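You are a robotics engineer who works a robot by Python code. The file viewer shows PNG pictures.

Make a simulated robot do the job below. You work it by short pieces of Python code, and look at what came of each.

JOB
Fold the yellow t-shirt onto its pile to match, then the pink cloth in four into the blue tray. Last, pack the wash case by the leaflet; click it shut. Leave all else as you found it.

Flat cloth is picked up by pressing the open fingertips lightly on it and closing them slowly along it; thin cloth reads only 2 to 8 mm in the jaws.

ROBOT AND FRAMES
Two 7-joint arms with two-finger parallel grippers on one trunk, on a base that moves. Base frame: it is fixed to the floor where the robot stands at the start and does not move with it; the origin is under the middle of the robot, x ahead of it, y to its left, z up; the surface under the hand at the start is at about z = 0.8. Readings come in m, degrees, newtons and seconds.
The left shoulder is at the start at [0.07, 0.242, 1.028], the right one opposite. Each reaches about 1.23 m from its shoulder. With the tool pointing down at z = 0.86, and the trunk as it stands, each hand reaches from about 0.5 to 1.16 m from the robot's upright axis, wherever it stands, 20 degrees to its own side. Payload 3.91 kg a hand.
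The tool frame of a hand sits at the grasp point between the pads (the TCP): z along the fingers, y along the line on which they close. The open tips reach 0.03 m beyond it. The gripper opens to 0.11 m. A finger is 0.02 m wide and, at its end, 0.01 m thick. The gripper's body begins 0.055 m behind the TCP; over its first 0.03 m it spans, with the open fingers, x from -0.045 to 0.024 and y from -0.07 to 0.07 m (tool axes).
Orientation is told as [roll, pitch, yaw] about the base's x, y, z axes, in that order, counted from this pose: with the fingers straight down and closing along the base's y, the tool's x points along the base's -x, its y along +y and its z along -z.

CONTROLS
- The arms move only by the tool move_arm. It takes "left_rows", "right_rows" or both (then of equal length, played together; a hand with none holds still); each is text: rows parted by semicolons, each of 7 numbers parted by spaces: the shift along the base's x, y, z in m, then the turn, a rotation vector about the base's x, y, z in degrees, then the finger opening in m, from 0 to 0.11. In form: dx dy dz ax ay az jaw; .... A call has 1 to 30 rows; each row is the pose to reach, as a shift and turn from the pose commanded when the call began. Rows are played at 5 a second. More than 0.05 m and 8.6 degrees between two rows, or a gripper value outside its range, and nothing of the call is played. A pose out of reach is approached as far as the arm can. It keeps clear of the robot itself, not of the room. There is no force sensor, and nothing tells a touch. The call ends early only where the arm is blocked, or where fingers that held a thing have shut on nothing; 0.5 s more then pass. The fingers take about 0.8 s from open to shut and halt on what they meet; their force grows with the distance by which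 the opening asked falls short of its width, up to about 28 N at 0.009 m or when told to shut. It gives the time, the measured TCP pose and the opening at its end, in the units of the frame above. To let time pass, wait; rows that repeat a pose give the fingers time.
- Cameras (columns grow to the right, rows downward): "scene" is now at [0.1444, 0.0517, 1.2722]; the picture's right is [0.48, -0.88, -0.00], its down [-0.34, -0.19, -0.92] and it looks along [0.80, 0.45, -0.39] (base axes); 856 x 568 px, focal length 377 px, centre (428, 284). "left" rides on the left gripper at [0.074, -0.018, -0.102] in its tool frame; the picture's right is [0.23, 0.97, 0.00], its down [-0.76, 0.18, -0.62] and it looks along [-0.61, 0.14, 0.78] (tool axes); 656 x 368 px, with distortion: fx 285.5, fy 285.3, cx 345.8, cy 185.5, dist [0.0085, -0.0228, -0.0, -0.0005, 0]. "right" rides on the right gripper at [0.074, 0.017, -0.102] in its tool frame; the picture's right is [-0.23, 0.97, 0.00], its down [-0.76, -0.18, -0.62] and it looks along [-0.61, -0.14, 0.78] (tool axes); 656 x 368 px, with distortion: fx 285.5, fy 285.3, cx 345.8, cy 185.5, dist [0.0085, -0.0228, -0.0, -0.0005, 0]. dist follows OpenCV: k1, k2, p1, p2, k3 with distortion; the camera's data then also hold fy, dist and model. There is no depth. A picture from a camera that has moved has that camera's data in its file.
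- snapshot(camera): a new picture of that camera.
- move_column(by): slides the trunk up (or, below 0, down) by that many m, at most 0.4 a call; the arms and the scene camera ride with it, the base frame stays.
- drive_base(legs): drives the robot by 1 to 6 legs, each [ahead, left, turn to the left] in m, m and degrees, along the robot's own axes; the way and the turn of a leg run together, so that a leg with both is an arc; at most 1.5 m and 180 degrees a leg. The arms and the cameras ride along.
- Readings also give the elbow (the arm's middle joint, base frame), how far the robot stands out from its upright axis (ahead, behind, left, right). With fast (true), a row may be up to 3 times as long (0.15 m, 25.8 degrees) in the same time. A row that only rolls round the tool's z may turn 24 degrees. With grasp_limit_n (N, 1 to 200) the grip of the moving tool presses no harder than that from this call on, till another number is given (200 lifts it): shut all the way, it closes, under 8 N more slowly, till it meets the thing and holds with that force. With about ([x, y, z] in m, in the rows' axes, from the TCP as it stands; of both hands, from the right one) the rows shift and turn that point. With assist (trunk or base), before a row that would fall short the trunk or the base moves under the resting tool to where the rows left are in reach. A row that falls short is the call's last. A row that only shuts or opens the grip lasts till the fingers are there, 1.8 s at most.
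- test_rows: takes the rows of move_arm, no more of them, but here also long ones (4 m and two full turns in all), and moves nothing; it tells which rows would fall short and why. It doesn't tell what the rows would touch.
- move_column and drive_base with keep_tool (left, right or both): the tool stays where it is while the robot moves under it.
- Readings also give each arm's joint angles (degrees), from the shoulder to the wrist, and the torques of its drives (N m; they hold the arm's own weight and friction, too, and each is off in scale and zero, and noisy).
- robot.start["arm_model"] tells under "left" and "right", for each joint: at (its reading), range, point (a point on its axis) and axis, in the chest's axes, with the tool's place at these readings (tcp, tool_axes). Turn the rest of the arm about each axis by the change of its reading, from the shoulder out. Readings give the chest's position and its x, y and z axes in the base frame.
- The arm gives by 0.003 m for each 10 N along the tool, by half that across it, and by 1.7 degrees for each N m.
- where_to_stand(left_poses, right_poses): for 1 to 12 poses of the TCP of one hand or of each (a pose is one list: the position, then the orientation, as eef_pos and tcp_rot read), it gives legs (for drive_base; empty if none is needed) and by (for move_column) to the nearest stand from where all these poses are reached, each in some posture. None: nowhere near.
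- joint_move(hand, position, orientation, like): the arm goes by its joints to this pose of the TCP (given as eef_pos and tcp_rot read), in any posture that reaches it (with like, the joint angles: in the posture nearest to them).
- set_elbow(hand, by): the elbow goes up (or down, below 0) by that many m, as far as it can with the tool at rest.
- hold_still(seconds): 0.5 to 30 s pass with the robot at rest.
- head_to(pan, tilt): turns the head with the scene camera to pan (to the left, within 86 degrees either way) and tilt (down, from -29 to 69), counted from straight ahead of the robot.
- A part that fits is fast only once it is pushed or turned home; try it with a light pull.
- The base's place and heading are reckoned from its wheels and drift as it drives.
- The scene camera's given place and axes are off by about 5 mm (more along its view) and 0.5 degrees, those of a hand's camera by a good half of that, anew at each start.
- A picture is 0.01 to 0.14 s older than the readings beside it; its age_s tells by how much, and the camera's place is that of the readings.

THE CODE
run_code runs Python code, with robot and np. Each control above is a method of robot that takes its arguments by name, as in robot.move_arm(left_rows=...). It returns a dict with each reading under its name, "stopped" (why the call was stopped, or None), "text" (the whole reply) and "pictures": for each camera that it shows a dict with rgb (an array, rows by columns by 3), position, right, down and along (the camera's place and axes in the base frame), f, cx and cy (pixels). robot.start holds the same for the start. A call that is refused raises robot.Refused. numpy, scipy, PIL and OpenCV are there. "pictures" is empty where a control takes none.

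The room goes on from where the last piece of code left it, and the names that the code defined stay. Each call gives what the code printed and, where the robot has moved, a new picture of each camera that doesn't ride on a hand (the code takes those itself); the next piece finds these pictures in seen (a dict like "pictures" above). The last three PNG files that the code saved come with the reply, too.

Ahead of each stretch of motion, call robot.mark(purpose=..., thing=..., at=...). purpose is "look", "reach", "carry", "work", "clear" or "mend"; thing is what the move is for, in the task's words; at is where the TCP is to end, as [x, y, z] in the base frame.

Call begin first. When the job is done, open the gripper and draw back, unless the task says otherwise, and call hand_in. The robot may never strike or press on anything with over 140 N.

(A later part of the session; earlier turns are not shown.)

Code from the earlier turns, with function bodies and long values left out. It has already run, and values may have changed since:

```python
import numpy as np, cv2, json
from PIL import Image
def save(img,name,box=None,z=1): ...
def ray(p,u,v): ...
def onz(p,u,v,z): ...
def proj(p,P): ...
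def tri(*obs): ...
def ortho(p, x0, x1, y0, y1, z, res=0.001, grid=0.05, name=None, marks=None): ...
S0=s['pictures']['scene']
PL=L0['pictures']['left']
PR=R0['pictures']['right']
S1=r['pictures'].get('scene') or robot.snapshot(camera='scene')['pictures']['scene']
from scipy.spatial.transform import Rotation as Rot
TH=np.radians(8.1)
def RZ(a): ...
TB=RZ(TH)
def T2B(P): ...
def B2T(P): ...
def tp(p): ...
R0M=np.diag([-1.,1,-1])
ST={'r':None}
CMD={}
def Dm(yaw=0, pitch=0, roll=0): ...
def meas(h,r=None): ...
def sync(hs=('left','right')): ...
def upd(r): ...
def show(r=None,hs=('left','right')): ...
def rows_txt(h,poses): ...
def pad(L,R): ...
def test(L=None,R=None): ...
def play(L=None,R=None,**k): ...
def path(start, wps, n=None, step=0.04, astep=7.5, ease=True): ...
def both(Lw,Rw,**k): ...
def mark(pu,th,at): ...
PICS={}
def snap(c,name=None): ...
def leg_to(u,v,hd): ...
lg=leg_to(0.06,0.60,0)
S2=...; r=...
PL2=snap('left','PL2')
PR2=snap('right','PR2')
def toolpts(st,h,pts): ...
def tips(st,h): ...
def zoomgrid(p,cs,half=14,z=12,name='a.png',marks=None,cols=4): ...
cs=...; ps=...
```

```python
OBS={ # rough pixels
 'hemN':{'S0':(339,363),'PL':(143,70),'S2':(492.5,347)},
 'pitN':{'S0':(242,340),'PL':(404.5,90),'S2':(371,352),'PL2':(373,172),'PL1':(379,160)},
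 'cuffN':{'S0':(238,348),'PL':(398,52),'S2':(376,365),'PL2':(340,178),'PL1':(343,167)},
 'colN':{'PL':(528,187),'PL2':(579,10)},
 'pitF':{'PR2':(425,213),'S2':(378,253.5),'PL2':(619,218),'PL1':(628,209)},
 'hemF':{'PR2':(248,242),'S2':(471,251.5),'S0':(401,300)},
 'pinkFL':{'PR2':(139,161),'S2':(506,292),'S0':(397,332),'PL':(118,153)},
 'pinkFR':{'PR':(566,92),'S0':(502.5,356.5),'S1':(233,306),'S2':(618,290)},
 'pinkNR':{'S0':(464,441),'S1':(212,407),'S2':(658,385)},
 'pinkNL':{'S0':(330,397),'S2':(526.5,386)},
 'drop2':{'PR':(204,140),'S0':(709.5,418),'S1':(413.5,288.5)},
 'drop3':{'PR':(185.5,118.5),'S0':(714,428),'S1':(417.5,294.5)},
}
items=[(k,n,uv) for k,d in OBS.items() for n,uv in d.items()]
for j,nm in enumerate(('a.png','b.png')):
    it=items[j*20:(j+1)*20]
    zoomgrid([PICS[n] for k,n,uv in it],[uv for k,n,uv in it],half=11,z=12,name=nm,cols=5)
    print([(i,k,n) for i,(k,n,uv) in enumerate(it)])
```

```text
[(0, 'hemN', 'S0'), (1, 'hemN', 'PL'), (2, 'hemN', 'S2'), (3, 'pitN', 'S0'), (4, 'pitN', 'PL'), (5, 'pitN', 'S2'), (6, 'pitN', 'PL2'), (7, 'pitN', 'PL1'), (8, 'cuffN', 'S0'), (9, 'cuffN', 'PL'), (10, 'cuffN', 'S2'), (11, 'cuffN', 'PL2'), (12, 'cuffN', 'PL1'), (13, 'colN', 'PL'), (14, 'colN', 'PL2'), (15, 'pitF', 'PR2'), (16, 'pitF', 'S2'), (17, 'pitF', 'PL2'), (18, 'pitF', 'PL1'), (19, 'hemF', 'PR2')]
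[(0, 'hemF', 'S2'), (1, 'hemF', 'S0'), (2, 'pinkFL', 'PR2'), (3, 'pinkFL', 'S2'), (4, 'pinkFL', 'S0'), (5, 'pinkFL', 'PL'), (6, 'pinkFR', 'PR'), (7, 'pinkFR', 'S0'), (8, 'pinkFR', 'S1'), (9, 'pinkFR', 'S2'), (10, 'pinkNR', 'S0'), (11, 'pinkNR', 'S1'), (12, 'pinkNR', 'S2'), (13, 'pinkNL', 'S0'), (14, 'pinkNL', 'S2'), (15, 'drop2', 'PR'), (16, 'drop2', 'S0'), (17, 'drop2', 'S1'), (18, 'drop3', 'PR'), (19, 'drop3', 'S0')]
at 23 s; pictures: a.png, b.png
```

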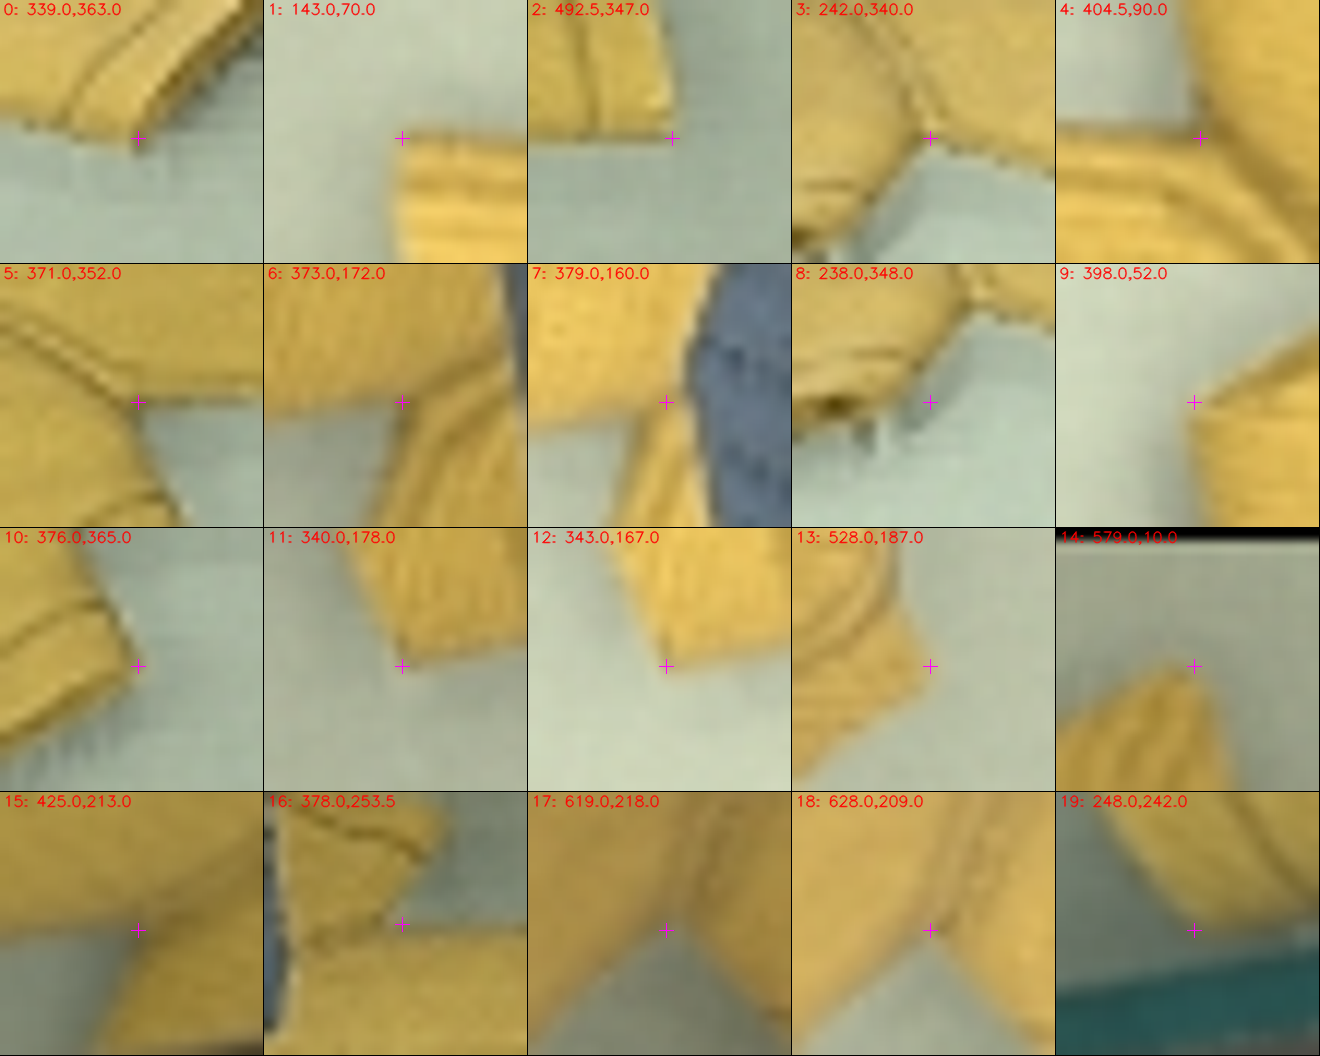

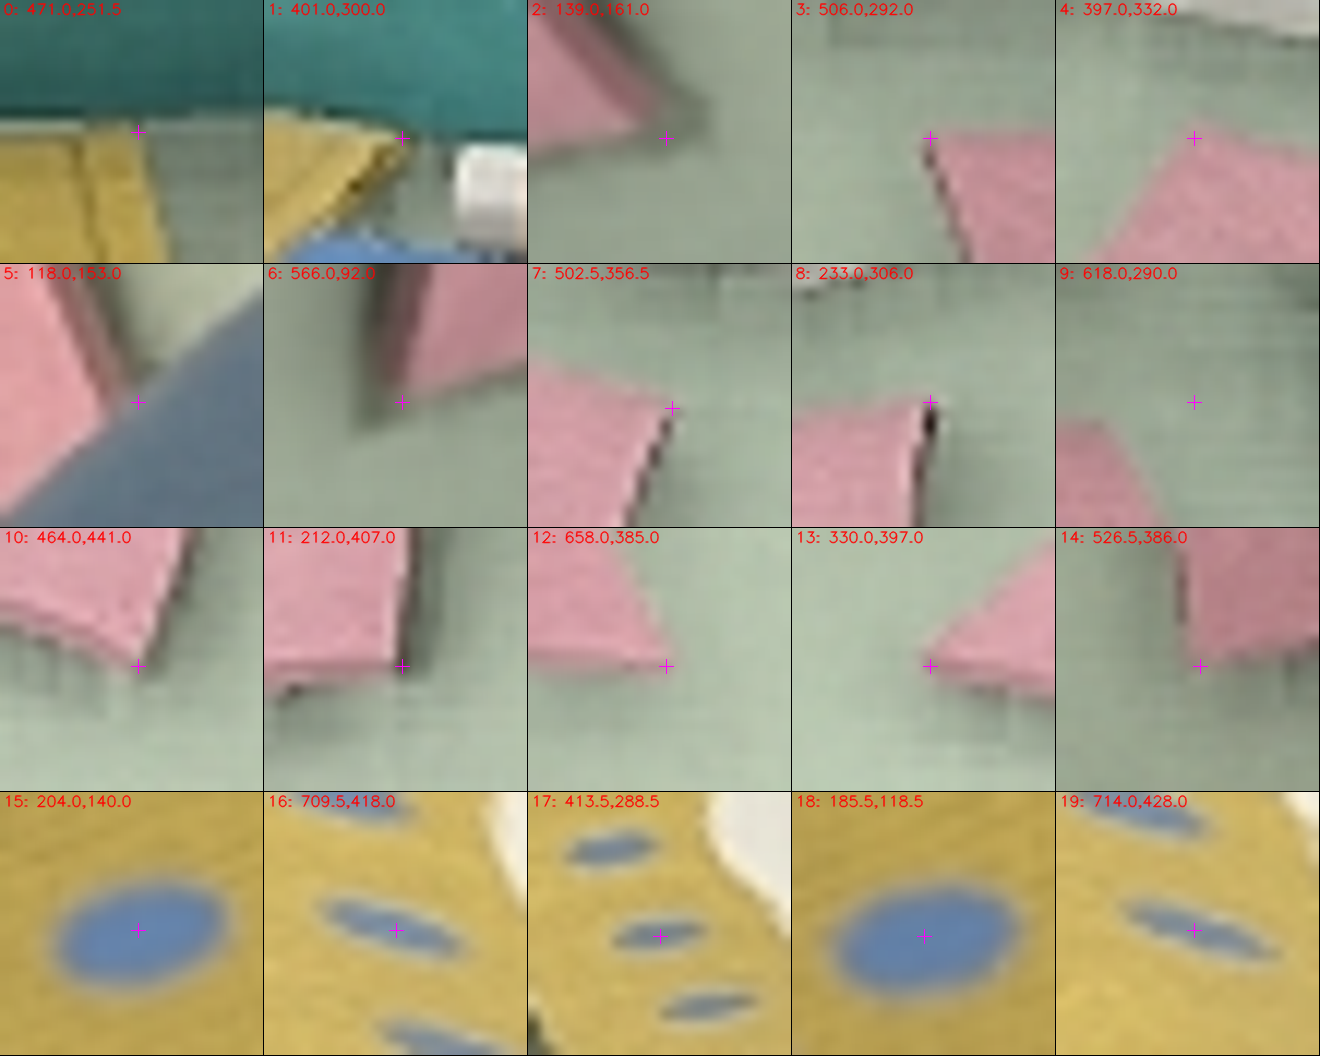

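```python
from scipy.optimize import least_squares
OBS={
 'hemN':{'S0':(339,363.5),'PL':(142.4,69.6),'S2':(492.8,347)},
 'pitN':{'S0':(241.6,340),'PL':(405,90.3),'S2':(370.5,352),'PL2':(373.3,172.2),'PL1':(377,160.8)},
 'cuffN':{'PL':(397.4,52.6),'S2':(376,365.5),'PL2':(340,178),'PL1':(343.2,167.2)},
 'colN':{'PL':(528.5,188),'PL2':(578.5,9.5)},
 'pitF':{'PR2':(425.5,212.5),'S2':(376.3,254),'PL2':(619.5,217.5),'PL1':(628.3,209.5)},
 'hemF':{'PR2':(247.7,241.7),'S2':(470.8,251.8),'S0':(401,299.6)},
 'pinkFL':{'PR2':(137.3,160.2),'S2':(505.8,291.6),'S0':(397,330.8)},
 'pinkFR':{'PR':(565.8,92),'S0':(502.3,356.2),'S1':(232.6,305.8),'S2':(610.5,291.8)},
 'pinkNR':{'S0':(464,440.6),'S1':(211.4,406.6),'S2':(658.5,384.6)},
 'pinkNL':{'S0':(329.5,396.3),'S2':(525.8,385.5)},
 'drop2':{'PR':(204.1,140.5),'S0':(709.2,417.8),'S1':(413.3,288.3)},
 'drop3':{'PR':(185.6,118.8),'S0':(714.4,428.1),'S1':(417.5,294.3)},
}
PLANE={k:0.003 for k in('hemN','hemF','pinkFL','pinkFR','pinkNR','pinkNL')}
STAND={'S0':0,'S1':0,'PL':0,'PR':0,'PL1':0,'S2':1,'PL2':1,'PR2':1}
# fingertip corners: (pic,hand,sx,sy,uv)
TIP=[('PL','left',1,-1,(229.3,90)),('PL','left',-1,-1,(230.2,126)),('PL','left',1,1,(451.4,138.25)),('PL','left',-1,1,(435.9,167.7)),
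     ('PL2','left',1,-1,(299,104.5)),('PL2','left',1,1,(391.8,125.3)),('PL2','left',-1,1,(380.6,157)),
     ('PR2','right',1,-1,(239.7,148.8)),('PR2','right',-1,-1,(254.7,176.6)),('PR2','right',1,1,(454.2,102.6)),('PR2','right',-1,1,(454.2,137))]
# tip points in the scene camera: (pic,hand,x,sy,dy,uv)
STIP=[('S2','right',0.009,-1,0.004,(427.7-35/12,259+30/12)),('S2','right',0.009,1,0.004,(370.1-57/12,260.9+21/12)),
      ('S2','left',0,-1,0.007,(298.8-62/12,350.8+8/12)),('S2','left',0,1,0.0,(304.7-54/12,326.7-5/12)),
      ('S0','left',0.01,1,0.002,(225.8-90/12,283.9-8/12)),('S0','left',-0.01,1,0.0,(225.8+20/12,283.9-44/12)),
      ('S0','left',0.01,-1,0.005,(264.3-80/12,295.2+2/12)),('S0','right',0.01,-1,0.004,(670-80/12,347.4+45/12))]
# screws on the body, same for both hands (tool frame, mirrored)
SCR={'left':[(247,437),(478,470),(953,539),(1115,562)],'right':[(283,591),(436,568),(879,504),(1092,472)]}
SCR={h:[(a/2-0.5,b/2-0.5) for a,b in v] for h,v in SCR.items()}
CAL={'scene':np.zeros(6),'left':np.zeros(6),'right':np.zeros(6)}
def corr(p,c=None,dr=None):
    c=CAL[p['cam']] if c is None else c
    M=np.stack([p['right'],p['down'],p['along']],1)
    U,_,Vt=np.linalg.svd(M); M=U@Vt
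    o=p['position']+M@c[:3]; M=M@Rot.from_rotvec(c[3:]).as_matrix()
    if dr is not None:
        b=B2T([*p['st']['robot x, y, heading'][:2],0]); Rz=RZ(dr[2]); o=Rz@(o-b)+b+np.array([dr[0],dr[1],0]); M=Rz@M
    q=dict(p); q.update(position=o,right=M[:,0],down=M[:,1],along=M[:,2]); return q
def BA(ref=1,verbose=True):
    names=list(OBS); stands=sorted(set(STAND.values())-{ref})
    X0=[tri(*[(corr(PICS[n]),*uv) for n,uv in OBS[k].items()])[0] for k in names]
    x0=np.r_[CAL['scene'],CAL['left'],CAL['right'],0.8,0.0095,0.03,0.0, 0.024,-0.065,0.02,0.05,np.zeros(3*len(stands)),np.ravel(X0)]
    def f(x,lab=None):
        C={'scene':x[:6],'left':x[6:12],'right':x[12:18]}; zt,fw,fz,fy=x[18:22]; sx,sz,sy1,sy2=x[22:26]
        dr={s_:x[26+3*i:29+3*i] for i,s_ in enumerate(stands)}; dr[ref]=None
        X=x[26+3*len(stands):].reshape(-1,3); res=[]
        def add(l,r):
            res.append(np.ravel(r))
            if lab is not None: lab.append((l,np.round(np.ravel(r),1)))
        cam={n:corr(PICS[n],C[PICS[n]['cam']],dr[STAND[n]]) for n in STAND}
        cam0={n:corr(PICS[n],C[PICS[n]['cam']]) for n in set(t[0] for t in TIP+STIP)|{'PL','PR'}}
        for k,P in zip(names,X):
            for n,uv in OBS[k].items(): add((k,n),(proj(cam[n],P)-uv)/0.7)
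            if k in PLANE: add((k,'pl'),(P[2]-zt-PLANE[k])/0.0015)
        for n,h,a,b,uv in TIP:
            st=PICS[n]['st']; P=toolpts(st,h,[a*fw,b*(st[h+'_opening']/2+fy),fz]); add(('tip',n),(proj(cam0[n],P)-uv)/0.7)
        for n,h,a,b,dy,uv in STIP:
            st=PICS[n]['st']; P=toolpts(st,h,[a,b*(st[h+'_opening']/2+dy),0.03]); add(('stip',n),(proj(cam0[n],P)-uv)/1.0)
        for h,n in(('left','PL'),('right','PR')):
            P=toolpts(PICS[n]['st'],h,[[sx,y,sz] for y in(-sy2,-sy1,sy1,sy2)]); add(('scr',h),(proj(cam0[n],P)-np.array(SCR[h]))/0.7)
        add('ps',np.r_[C['scene'][:3]/[0.005,0.005,0.008],C['scene'][3:]/np.radians(0.5)])
        for h in('left','right'): add('p'+h,np.r_[C[h][:3]/[0.003,0.003,0.005],C[h][3:]/np.radians(0.3)])
        add('fing',[(fw-0.01)/0.001,(fz-0.03)/0.001,fy/0.001])
        for s_ in stands: add('dr',dr[s_]/[0.02,0.02,0.03])
        return np.concatenate(res)
    sol=least_squares(f,x0,loss='soft_l1',f_scale=2,x_scale=0.003)
    x=sol.x; sd=np.sqrt(np.diag(np.linalg.pinv(sol.jac.T@sol.jac)))
    for i,c in enumerate(CAL):
        CAL[c]=x[6*i:6*i+6].copy(); print(c,(x[6*i:6*i+3]*1000).round(1),np.degrees(x[6*i+3:6*i+6]).round(2),'sd',(sd[6*i:6*i+3]*1000).round(1),np.degrees(sd[6*i+3:6*i+6]).round(2))
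    print('table',x[18].round(4),sd[18].round(4),'finger',x[19:22].round(4),'screw',x[22:26].round(4),'cost',sol.cost)
    DR={s_:x[26+3*i:29+3*i] for i,s_ in enumerate(stands)}; print({k:v.round(4) for k,v in DR.items()})
    PT=dict(zip(names,x[26+3*len(stands):].reshape(-1,3)))
    if verbose:
        lab=[]; f(x,lab); print([l for l in lab if np.abs(l[1]).max()>1.8])
        for k,v in PT.items(): print(k,v.round(4))
    return PT,DR
PT,DR=BA()
```

```text
scene [ 4.3  0.1 -4.3] [-0.09  0.27 -0.5 ] sd [2.2 2.  1. ] [0.15 0.14 0.08]
left [0.6 5.9 4.4] [-0.06  0.22  0.12] sd [0.3 0.7 1.1] [0.17 0.11 0.09]
right [-0.2 -0.3 -0.6] [0.19 0.31 0.14] sd [0.4 0.7 1.1] [0.17 0.13 0.1 ]
table 0.8018 0.0012 finger [0.0096 0.0299 0.0007] screw [ 0.024  -0.0649  0.0246  0.0447] cost 30.561673964220894
{0: array([0.0078, 0.0106, 0.0068])}
[(('tip', 'PL2'), array([3.6, 2. ])), (('tip', 'PL2'), array([2.5, 0.9])), (('tip', 'PL2'), array([2. , 0.2])), ('pleft', array([ 0.2,  2. ,  0.9, -0.2,  0.7,  0.4]))]
hemN [0.7102 0.4507 0.803 ]
pitN [0.7052 0.7113 0.802 ]
cuffN [0.6703 0.6958 0.8037]
colN [0.8174 0.9034 0.8015]
pitF [1.0417 0.7172 0.8017]
hemF [1.0379 0.4563 0.8053]
pinkFL [0.8758 0.3914 0.8052]
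pinkFR [0.8652 0.1319 0.805 ]
pinkNR [0.6042 0.1429 0.8047]
pinkNL [0.6122 0.4042 0.8055]
drop2 [ 0.7725 -0.2231  0.8327]
drop3 [ 0.7464 -0.2234  0.8343]
at 23 s; pictures: none, as the robot has not moved
```

```python
ZT=0.802
def C(n,dr=None): return corr(PICS[n],None,dr)
ortho(C('S2'),0.58,1.18,0.36,0.98,0.805,res=0.0006,name='a.png');
a=ortho(C('PL2'),0.58,1.0,0.64,0.96,0.805,res=0.0005)
b=ortho(C('PR',DR[0]),0.62,0.92,-0.47,-0.15,0.833,res=0.0005)
Image.fromarray(a).save('b.png'); 
c=ortho(C('S1',DR[0]),0.62,0.92,-0.47,-0.15,0.833,res=0.0005)
Image.fromarray(np.hstack([b,c])).save('c.png')
```

```text
at 23 s; pictures: a.png, b.png, c.png
```

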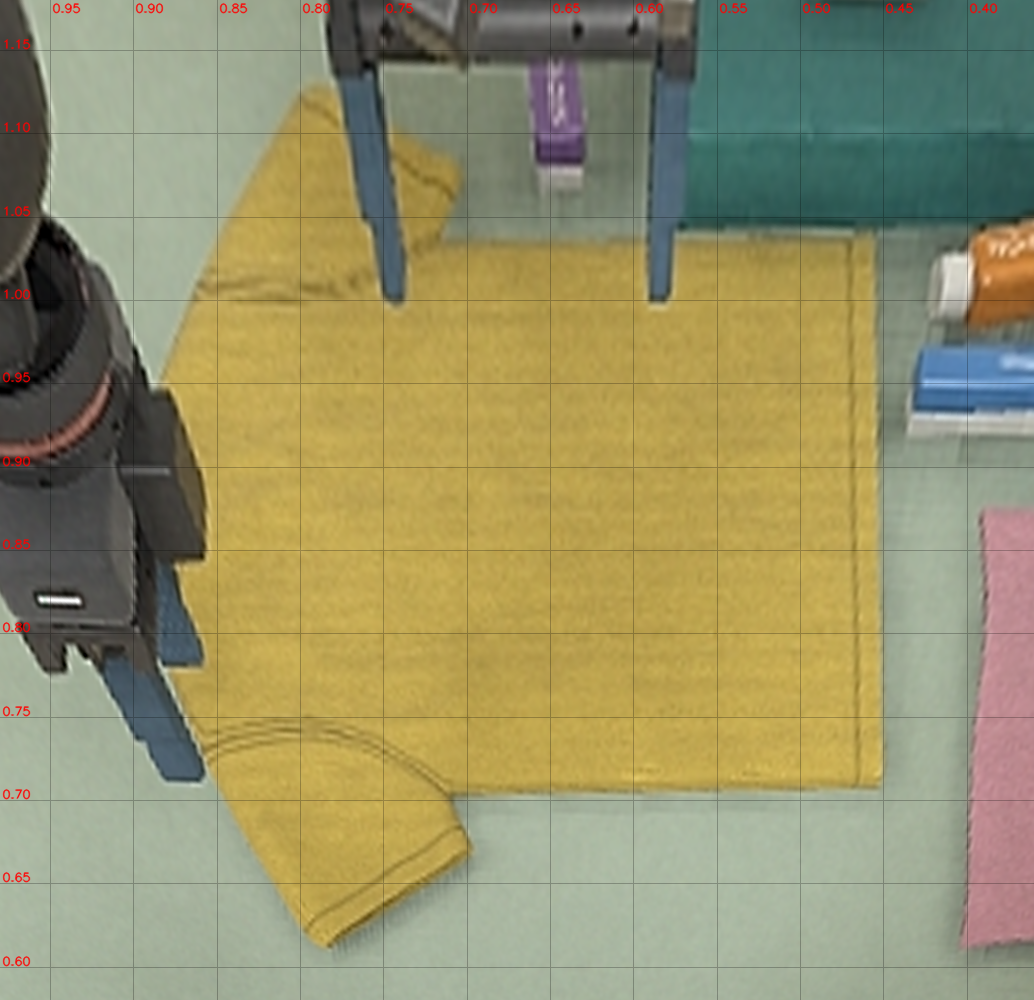

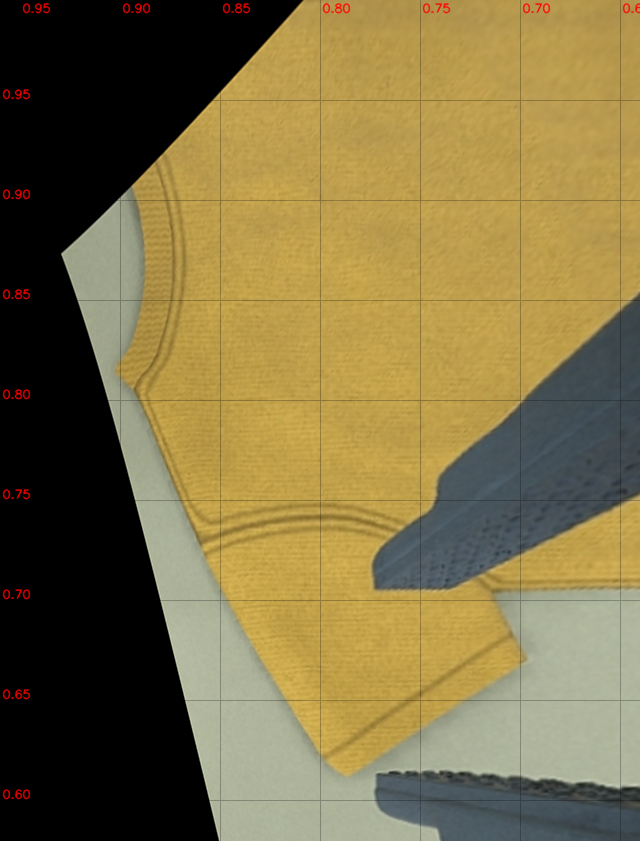

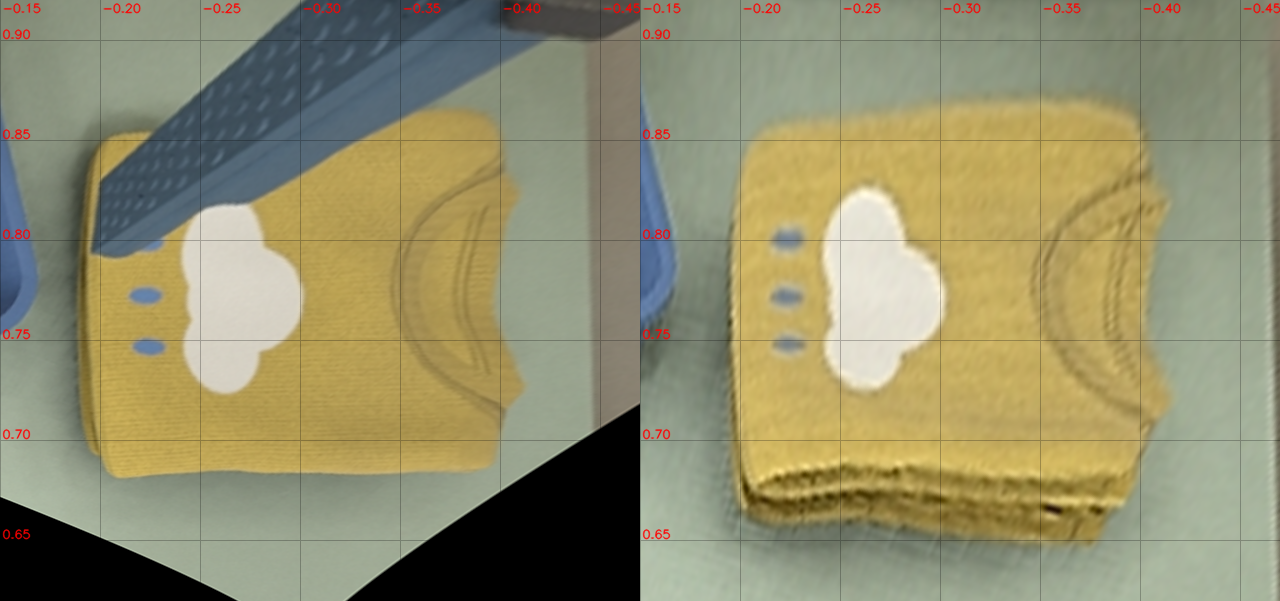

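```python
def tip2tcp(tip,D): return np.array(tip,float)-0.03*(D.as_matrix()@R0M)[:,2]
DL=Dm(-90); 
gL=np.array([0.652,0.770]); wL=0.040
gR=np.array([0.730,0.466]); wR=0.036
L,R=both([([*gL,0.89],DL,wL),([*gL,0.85],DL,wL)],[([0.745,0.49,0.91],Dm(-78),0.045),([*gR,0.85],DL,wR)])
print(len(L)); test(L,R)
# check the fold's end poses too
test(L=path(CMD['left'],[(tip2tcp([0.886,0.77,0.82],Dm(-90,30)),Dm(-90,30),0.0)]),R=path(CMD['right'],[(tip2tcp([0.815,0.466,0.82],Dm(-90,30)),Dm(-90,30),0.0)]))
print((Dm(-90,30).as_matrix()@R0M)[:,2])
mark('reach','yellow t-shirt, near cuff and hem corner',[*gL,0.833])
play(L,R); show()
snap('left','PL3'); snap('right','PR3'); snap('scene','S3')
save(PICS['PL3']['rgb'],'a.png',None,2); save(PICS['PR3']['rgb'],'b.png',None,2)
a=ortho(C('PL3'),0.58,0.80,0.68,0.88,0.805,res=0.0003,grid=0.02); b=ortho(C('PR3'),0.62,0.84,0.38,0.58,0.805,res=0.0003,grid=0.02)
n=min(len(a),len(b)); Image.fromarray(np.hstack([a[:n],b[:n]])).save('c.png')
```

```text
15
test: left hand would fall short: row 12, 13, 14, 15 (row 12: joint 1, 2 at its end (1 is at the shoulder); short by 0.007 m and 0.0 degrees; another posture of the arm reaches the last pose; with assist the robot looks for a place from which the rows are in reach)
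test: left hand would fall short: row 5, 6, 7, 8, 9, 10, 11, 12, 13, 14, 15, 16 (row 5: joint 1, 2 at its end (1 is at the shoulder); short by 0.045 m and 5.0 degrees; another posture of the arm reaches the last pose; with assist the robot looks for a place from which the rows are in reach)
[-0.5        0.        -0.8660254]
t 26.4 stopped None base [-0.0205, 0.6298, 8.6] chest [-0.008, 0.6302, 1.2283]
left p [0.6512 0.7713 0.8765] err mm [-0.8  1.3 26.5] rpy [  0.1  -0.1 -89.9] dang 0.2 jaw 0.0391
   q [-65.9, 146.2, 40.9, 126.6, 85.5, -50.3, -4.3] tq [57.53, 6.68, 15.94, -2.31, 0.24, -0.05, -0.26] elbow [0.571 1.15  1.393]
right p [0.7442 0.4901 0.9126] err mm [14.2 24.1 62.6] rpy [ -0.   -0.1 -77.8] dang 12.2 jaw 0.0452
   q [82.8, 44.8, -95.1, 116.1, -99.7, 83.1, -29.8] tq [41.55, 3.42, 15.99, 2.85, 0.24, 0.07, -0.4] elbow [0.548 0.03  1.175]
at 26 s; pictures: scene, a.png, b.png, c.png
```

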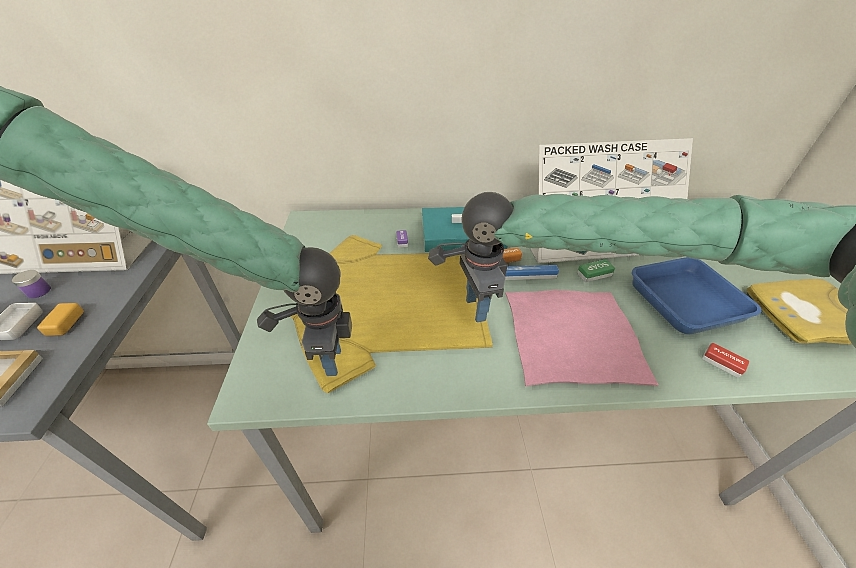

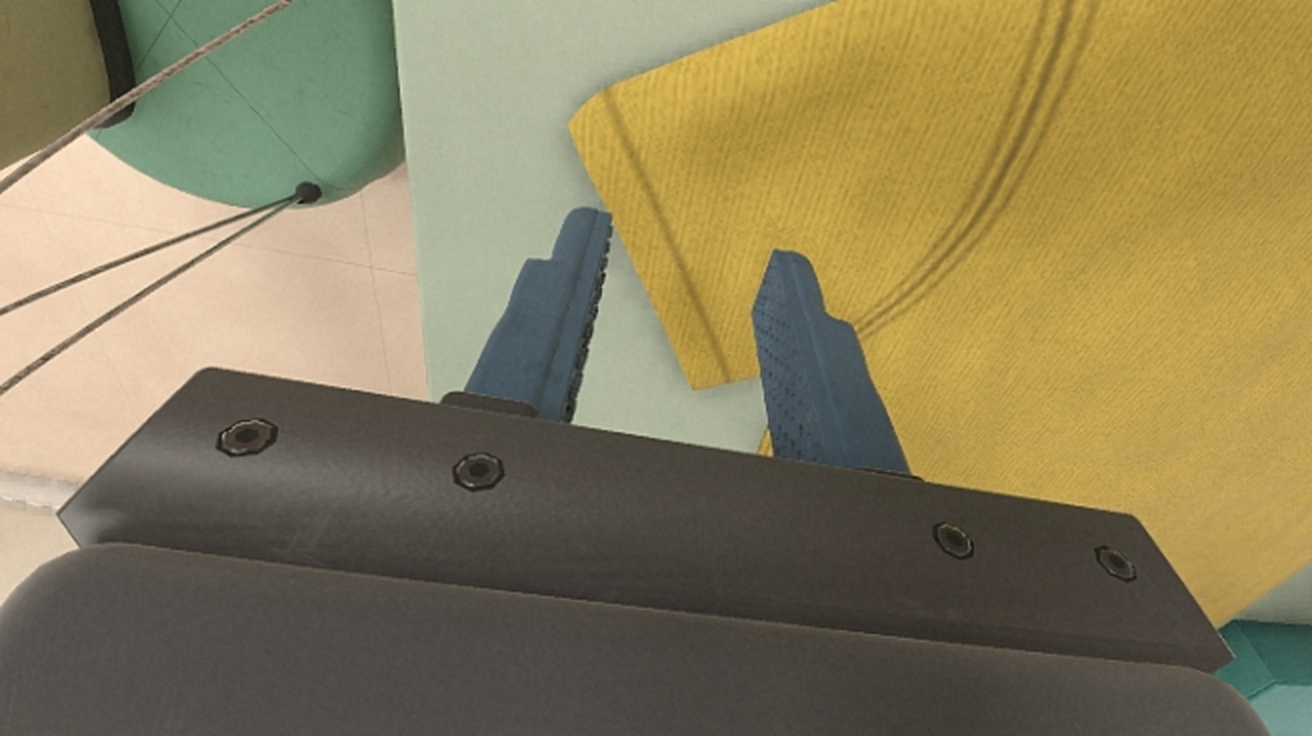

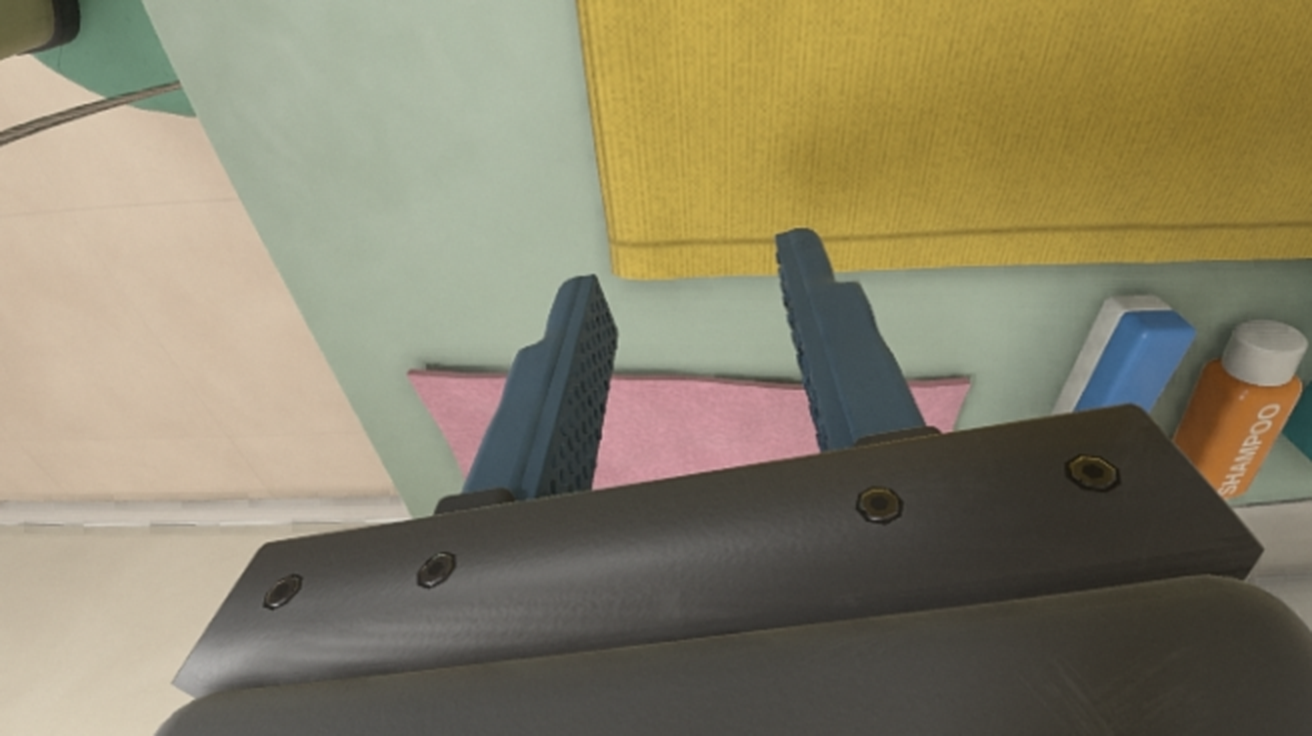

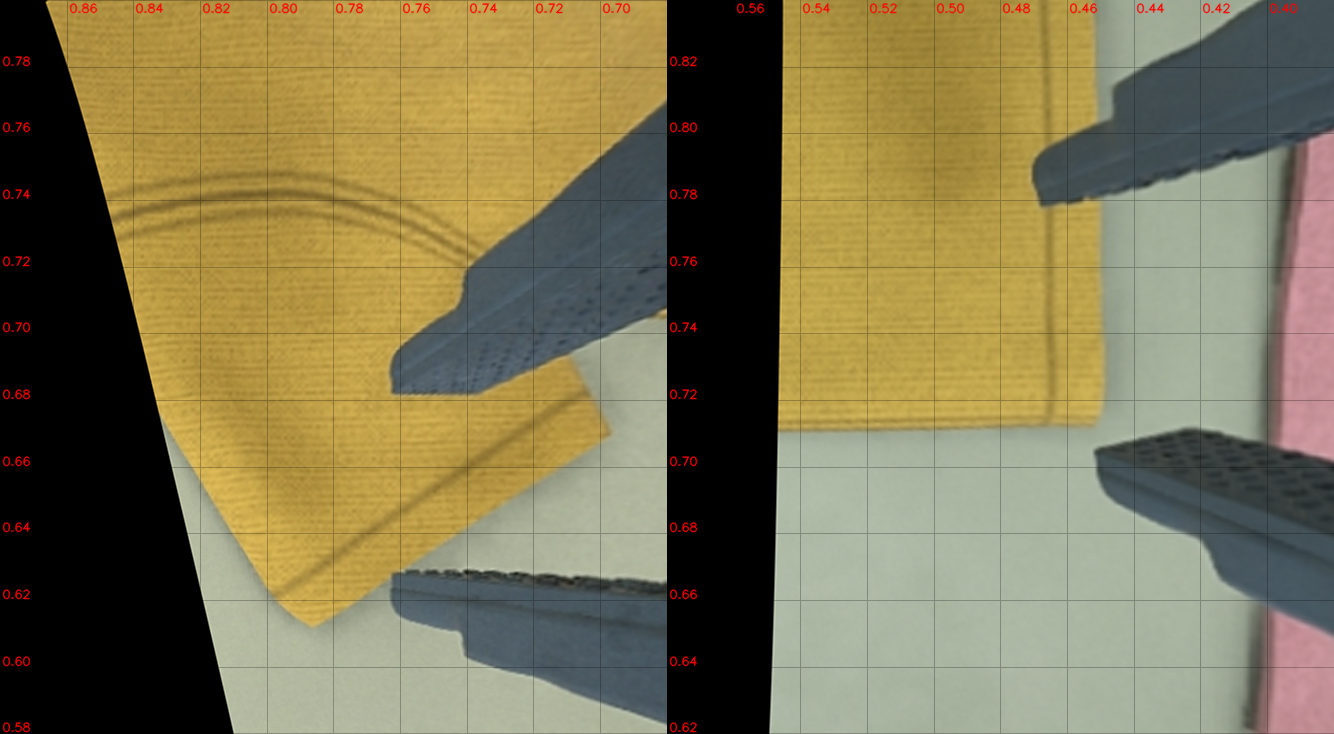

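```python
sync(); CMD['left']=(CMD['left'][0],CMD['left'][1],0.04); CMD['right']=(CMD['right'][0],CMD['right'][1],0.045)
AM=robot.start['arm_model']
def fk(h,q,st=None):
    st=st or ST['r']; m=AM[h]; R=np.eye(3); t=np.zeros(3); pts=[]
    for i in range(7):
        a=R@np.array(m['axis'][i]); a/=np.linalg.norm(a); c=R@np.array(m['point'][i])+t; pts.append(c)
        Ri=Rot.from_rotvec(a*np.radians(q[i]-m['at'][i])).as_matrix()
        R=Ri@R; t=Ri@(t-c)+c
    tcp=R@np.array(m['tcp'])+t; Rt=R@np.array(m['tool_axes']).T
    A=TB.T@np.array(st['chest axes']).T; o=B2T(st['chest position'])
    return A@tcp+o, Rot.from_matrix(A@Rt@R0M), np.array(pts)@A.T+o
for h in('left','right'):
    p,D,pts=fk(h,ST['r'][h+'_joint angles']); print(p.round(4),meas(h)[0].round(4),D.as_euler('xyz',degrees=True).round(1),pts[3].round(3))
def ik(h,p,D,q0,st=None,w=0.002):
    rg=np.array(AM[h]['range']); q0=np.clip(np.array(q0,float),rg[:,0]+1,rg[:,1]-1)
    def f(q):
        a,b,_=fk(h,q,st); return np.r_[(a-p)*100,(b*D.inv()).as_rotvec()*20,(q-q0)*w]
    s_=least_squares(f,q0,bounds=(rg[:,0],rg[:,1])); return s_.x,np.abs(s_.fun[:6]).max()
qn=np.array(ST['r']['left_joint angles'])
for q0 in([80,45,95,116,100,-83,-20],[80,45,-95,116,100,-83,-20],[80,45,95,116,-80,83,160],[50,40,60,116,100,-83,-20]):
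    q,e=ik('left',np.array([0.652,0.77,0.93]),DL,q0); print(q.round(1),round(e,3),fk('left',q)[2][3].round(3))
    tr=[fk('left',qn+(q-qn)*t) for t in np.linspace(0,1,7)]
    print([x[0].round(2).tolist() for x in tr])
```

```text
[0.6453 0.7685 0.8827] [0.6512 0.7713 0.8765] [  0.5   0.2 -89.9] [0.574 1.145 1.394]
[0.7378 0.487  0.9176] [0.7442 0.4901 0.9126] [  0.5   0.  -77.8] [0.551 0.026 1.171]
[  42.3   39.   -48.3  127.1   63.9 -115.   -21.5] 0.002 [0.452 1.185 0.924]
[[0.65, 0.77, 0.88], [0.68, 1.0, 0.96], [0.63, 1.14, 0.98], [0.58, 1.17, 0.93], [0.58, 1.1, 0.88], [0.62, 0.95, 0.87], [0.65, 0.77, 0.93]]
[ 83.5  48.9 -96.4 127.1  79.7 -83.4 -11.2] 0.0 [0.52  1.249 1.184]
[[0.65, 0.77, 0.88], [0.68, 1.02, 0.97], [0.62, 1.16, 0.99], [0.58, 1.16, 0.93], [0.6, 1.04, 0.88], [0.64, 0.88, 0.89], [0.65, 0.77, 0.93]]
[  42.3   39.   -48.3  127.1 -116.1  115.   158.5] 0.002 [0.452 1.185 0.924]
[[0.65, 0.77, 0.88], [0.76, 0.89, 1.0], [0.73, 0.96, 1.08], [0.64, 0.97, 1.07], [0.58, 0.92, 0.98], [0.58, 0.85, 0.91], [0.65, 0.77, 0.93]]
[  42.3   39.   -48.3  127.1   63.9 -115.   -21.5] 0.002 [0.452 1.185 0.924]
[[0.65, 0.77, 0.88], [0.68, 1.0, 0.96], [0.63, 1.14, 0.98], [0.58, 1.17, 0.93], [0.58, 1.1, 0.88], [0.62, 0.95, 0.87], [0.65, 0.77, 0.93]]
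at 26 s; pictures: none, as the robot has not moved
```

```python
def rpyB(D): return [round(float(x),3) for x in (Rot.from_matrix(TB)*D).as_euler('xyz',degrees=True)]
def jmove(h,p,D,like):
    j=CMD[h][2]
    r=upd(robot.joint_move(hand=h,position=[round(float(x),4) for x in T2B(p)],orientation=rpyB(D),like=[float(x) for x in like])); sync([h]); return r
mark('mend','left arm posture, shoulder joints at their ends',[0.652,0.78,0.94])
L=path(CMD['left'],[([0.652,0.79,0.95],DL,0.04)])
if test(L):
    play(L); 
    try:
        r=jmove('left',[0.652,0.78,0.94],DL,[83.5,48.9,-96.4,127.1,79.7,-83.4,-11.2]); print(r['text'][:200])
    except robot.Refused as e: print('refused',e)
show()
```

```text
test: every row is in reach
time: 37.5
left_eef_pos: [0.5355, 0.8648, 0.9407]
left_tcp_rot: [-0.2, 0.0, -81.7]
left_opening: 0.0391
left_joint angles: [84.8, 50.0, -95.7, 128.5, 80.9, -84.5, -10.9]
left_joint torques: [53.77, 2.
t 37.5 stopped None base [-0.0205, 0.6298, 8.6] chest [-0.0084, 0.6307, 1.2271]
left p [0.652  0.7807 0.9407] err mm [0. 0. 0.] rpy [ -0.2   0.  -89.8] dang 0.0 jaw 0.0391
   q [84.8, 50.0, -95.7, 128.5, 80.9, -84.5, -10.9] tq [53.77, 2.51, 19.86, 2.21, 0.65, 0.11, -0.06] elbow [0.511 1.261 1.19 ]
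right p [0.7444 0.4906 0.9129] err mm [0.2 0.5 0.3] rpy [ -0.   -0.1 -77.8] dang 0.0 jaw 0.0452
   q [83.5, 44.8, -95.7, 116.0, -99.3, 82.8, -29.8] tq [40.88, 4.1, 13.04, 2.1, 0.1, -0.39, -0.12] elbow [0.549 0.031 1.177]
at 37 s; pictures: scene
```

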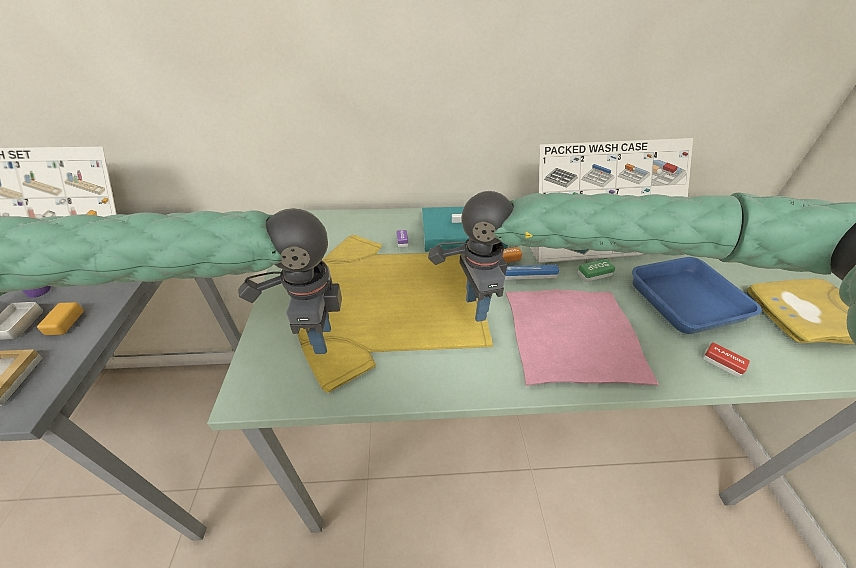

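```python
OBS['hemN']['PR3']=(308.3,139); OBS['pinkNL']['PR3']=(204.3,186.7); OBS['pinkFL']['PR3']=(483.5,190.7); OBS['cuffN']['PL3']=(346.5,194)
STAND.update(PR3=1,PL3=1)
PT,DR=BA()
zoomgrid(PICS['PR3'],[(308.3,139),(204.3,186.7),(483.5,190.7)],name='a.png',cols=3)
def foldpath(m_tip,uf,sgn,tilt,zend,jaw=0.0,k=0.75,n=16,yaw=-90,z0=None,over=0.0):
    # m_tip: start (u,v) of the fingertips; fold about u=uf; sgn +1: towards +u
    z0=ZT+0.002 if z0 is None else z0
    d=abs(uf-m_tip[0]); out=[]
    for i in range(1,n+1):
        x=i/n; x=x-0.4*np.sin(2*np.pi*x)/(2*np.pi); ph=np.pi*x
        D=Dm(yaw,sgn*tilt*x)
        tip=[uf-sgn*d*np.cos(ph)+sgn*over*x,m_tip[1],z0+(zend-z0)*x+k*d*np.sin(ph)]
        out.append((tip2tcp(tip,D),D,jaw))
    return out
Ld=path(CMD['left'],[([0.652,0.77,0.833],DL,0.04)]); Rd=path(CMD['right'],[([0.733,0.466,0.833],DL,0.036)])
test(Ld+foldpath([0.672,0.77],0.779,1,30,0.82),Rd+foldpath([0.75,0.466],0.779,1,30,0.82))
```

```text
scene [ 4.8  0.5 -4.7] [-0.04  0.26 -0.55] sd [2.1 2.  1. ] [0.15 0.14 0.07]
left [0.7 5.9 3.7] [-0.12  0.22  0.06] sd [0.3 0.7 0.9] [0.15 0.1  0.09]
right [-0.1 -0.3 -1.3] [0.18 0.25 0.16] sd [0.4 0.7 0.9] [0.16 0.12 0.09]
table 0.8022 0.0012 finger [0.0096 0.0298 0.0009] screw [ 0.0242 -0.0653  0.0247  0.0449] cost 37.01193882844711
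{0: array([0.0097, 0.0085, 0.009 ])}
[(('hemN', 'pl'), array([-2.1])), (('tip', 'PL2'), array([3.4, 1.8])), (('tip', 'PL2'), array([2.9, 0.9])), (('tip', 'PL2'), array([2.3, 0.2])), ('pleft', array([ 0.2,  2. ,  0.7, -0.4,  0.7,  0.2]))]
hemN [0.7127 0.4485 0.802 ]
pitN [0.7056 0.7107 0.802 ]
cuffN [0.6707 0.6952 0.8032]
colN [0.8176 0.9037 0.8014]
pitF [1.0428 0.7172 0.8015]
hemF [1.0378 0.4557 0.8058]
pinkFL [0.8754 0.3909 0.8055]
pinkFR [0.8664 0.1313 0.8055]
pinkNR [0.6052 0.1416 0.805 ]
pinkNL [0.6126 0.4024 0.8062]
drop2 [ 0.7744 -0.2236  0.8334]
drop3 [ 0.7484 -0.224   0.835 ]
test: every row is in reach
at 37 s; pictures: scene, a.png
```

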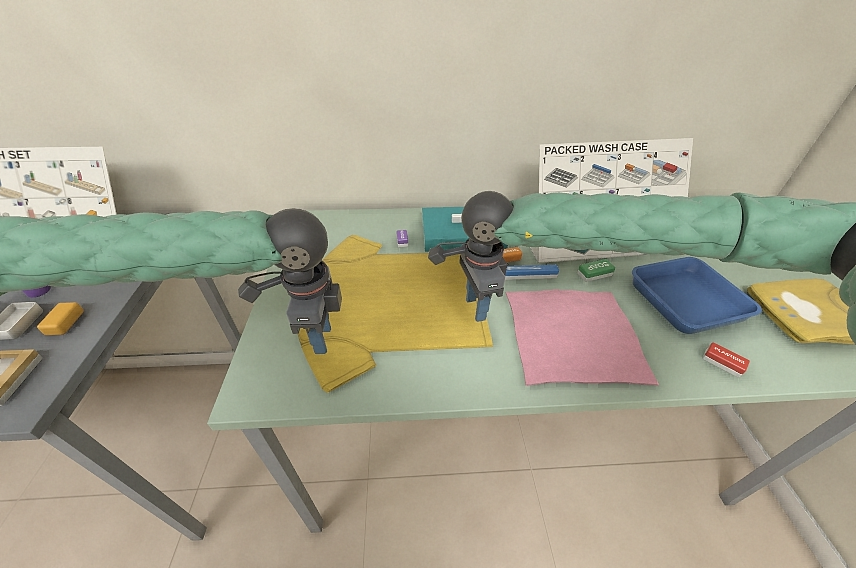

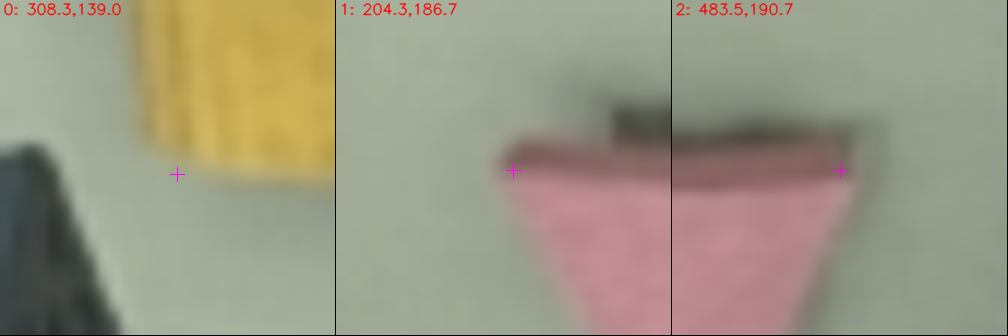

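```python
gL=np.array([0.652,0.770]); wL=0.040
gR=np.array([0.734,0.465]); wR=0.034
mark('reach','yellow t-shirt, near cuff and hem corner',[*gL,0.833])
L,R=both([([*gL,0.87],DL,wL),([*gL,0.844],DL,wL)],[([*gR,0.865],DL,wR),([*gR,0.844],DL,wR)],step=0.03)
play(L,R); show()
def touch(hs,z,n=3):
    kw={}
    for h in hs:
        p,D,j=CMD[h]; m=meas(h)[0]; zz=z[h] if isinstance(z,dict) else z
        kw[h[0].upper()]=[(p+np.array([0,0,(zz-m[2])*(i+1)/n]),D,j) for i in range(n)]
    return play(**kw)
touch(('left','right'),0.833); show()
snap('left','PL4'); snap('right','PR4')
save(PICS['PL4']['rgb'],'a.png',None,2); save(PICS['PR4']['rgb'],'b.png',None,2)
```

```text
t 39.3 stopped None base [-0.0205, 0.6298, 8.6] chest [-0.0084, 0.6305, 1.2273]
left p [0.652  0.7696 0.8432] err mm [ 0.  -0.4 -0.8] rpy [  0.2   0.  -90.3] dang 0.4 jaw 0.0391
   q [78.4, 47.5, -100.3, 125.1, 71.7, -79.2, -10.5] tq [56.18, 5.38, 19.27, 5.98, 0.32, 0.03, -0.04] elbow [0.519 1.244 1.142]
right p [0.7339 0.4648 0.8439] err mm [-0.1 -0.2 -0.1] rpy [ -0.2  -0.1 -90.2] dang 0.3 jaw 0.0342
   q [78.3, 46.8, -97.4, 115.4, -104.6, 79.2, -19.0] tq [40.08, 4.23, 15.79, 4.84, -0.15, -0.07, 0.06] elbow [0.529 0.016 1.143]
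t 40.3 stopped None base [-0.0205, 0.6298, 8.6] chest [-0.0084, 0.6305, 1.2273]
left p [0.6523 0.7698 0.8337] err mm [ 0.3 -0.2 -0.1] rpy [  0.2   0.  -90.3] dang 0.4 jaw 0.0391
   q [77.7, 47.4, -100.6, 124.6, 70.9, -78.7, -10.6] tq [55.67, 4.95, 17.94, 5.95, 0.63, -0.17, -0.09] elbow [0.519 1.243 1.137]
right p [0.7343 0.4649 0.833 ] err mm [ 0.3 -0.1 -0.1] rpy [ -0.2  -0.1 -90.2] dang 0.3 jaw 0.0342
   q [77.6, 46.6, -97.7, 114.9, -105.4, 78.6, -19.1] tq [38.09, 4.22, 16.72, 5.67, -0.1, -0.28, -0.37] elbow [0.53  0.018 1.137]
at 40 s; pictures: scene, a.png, b.png
```

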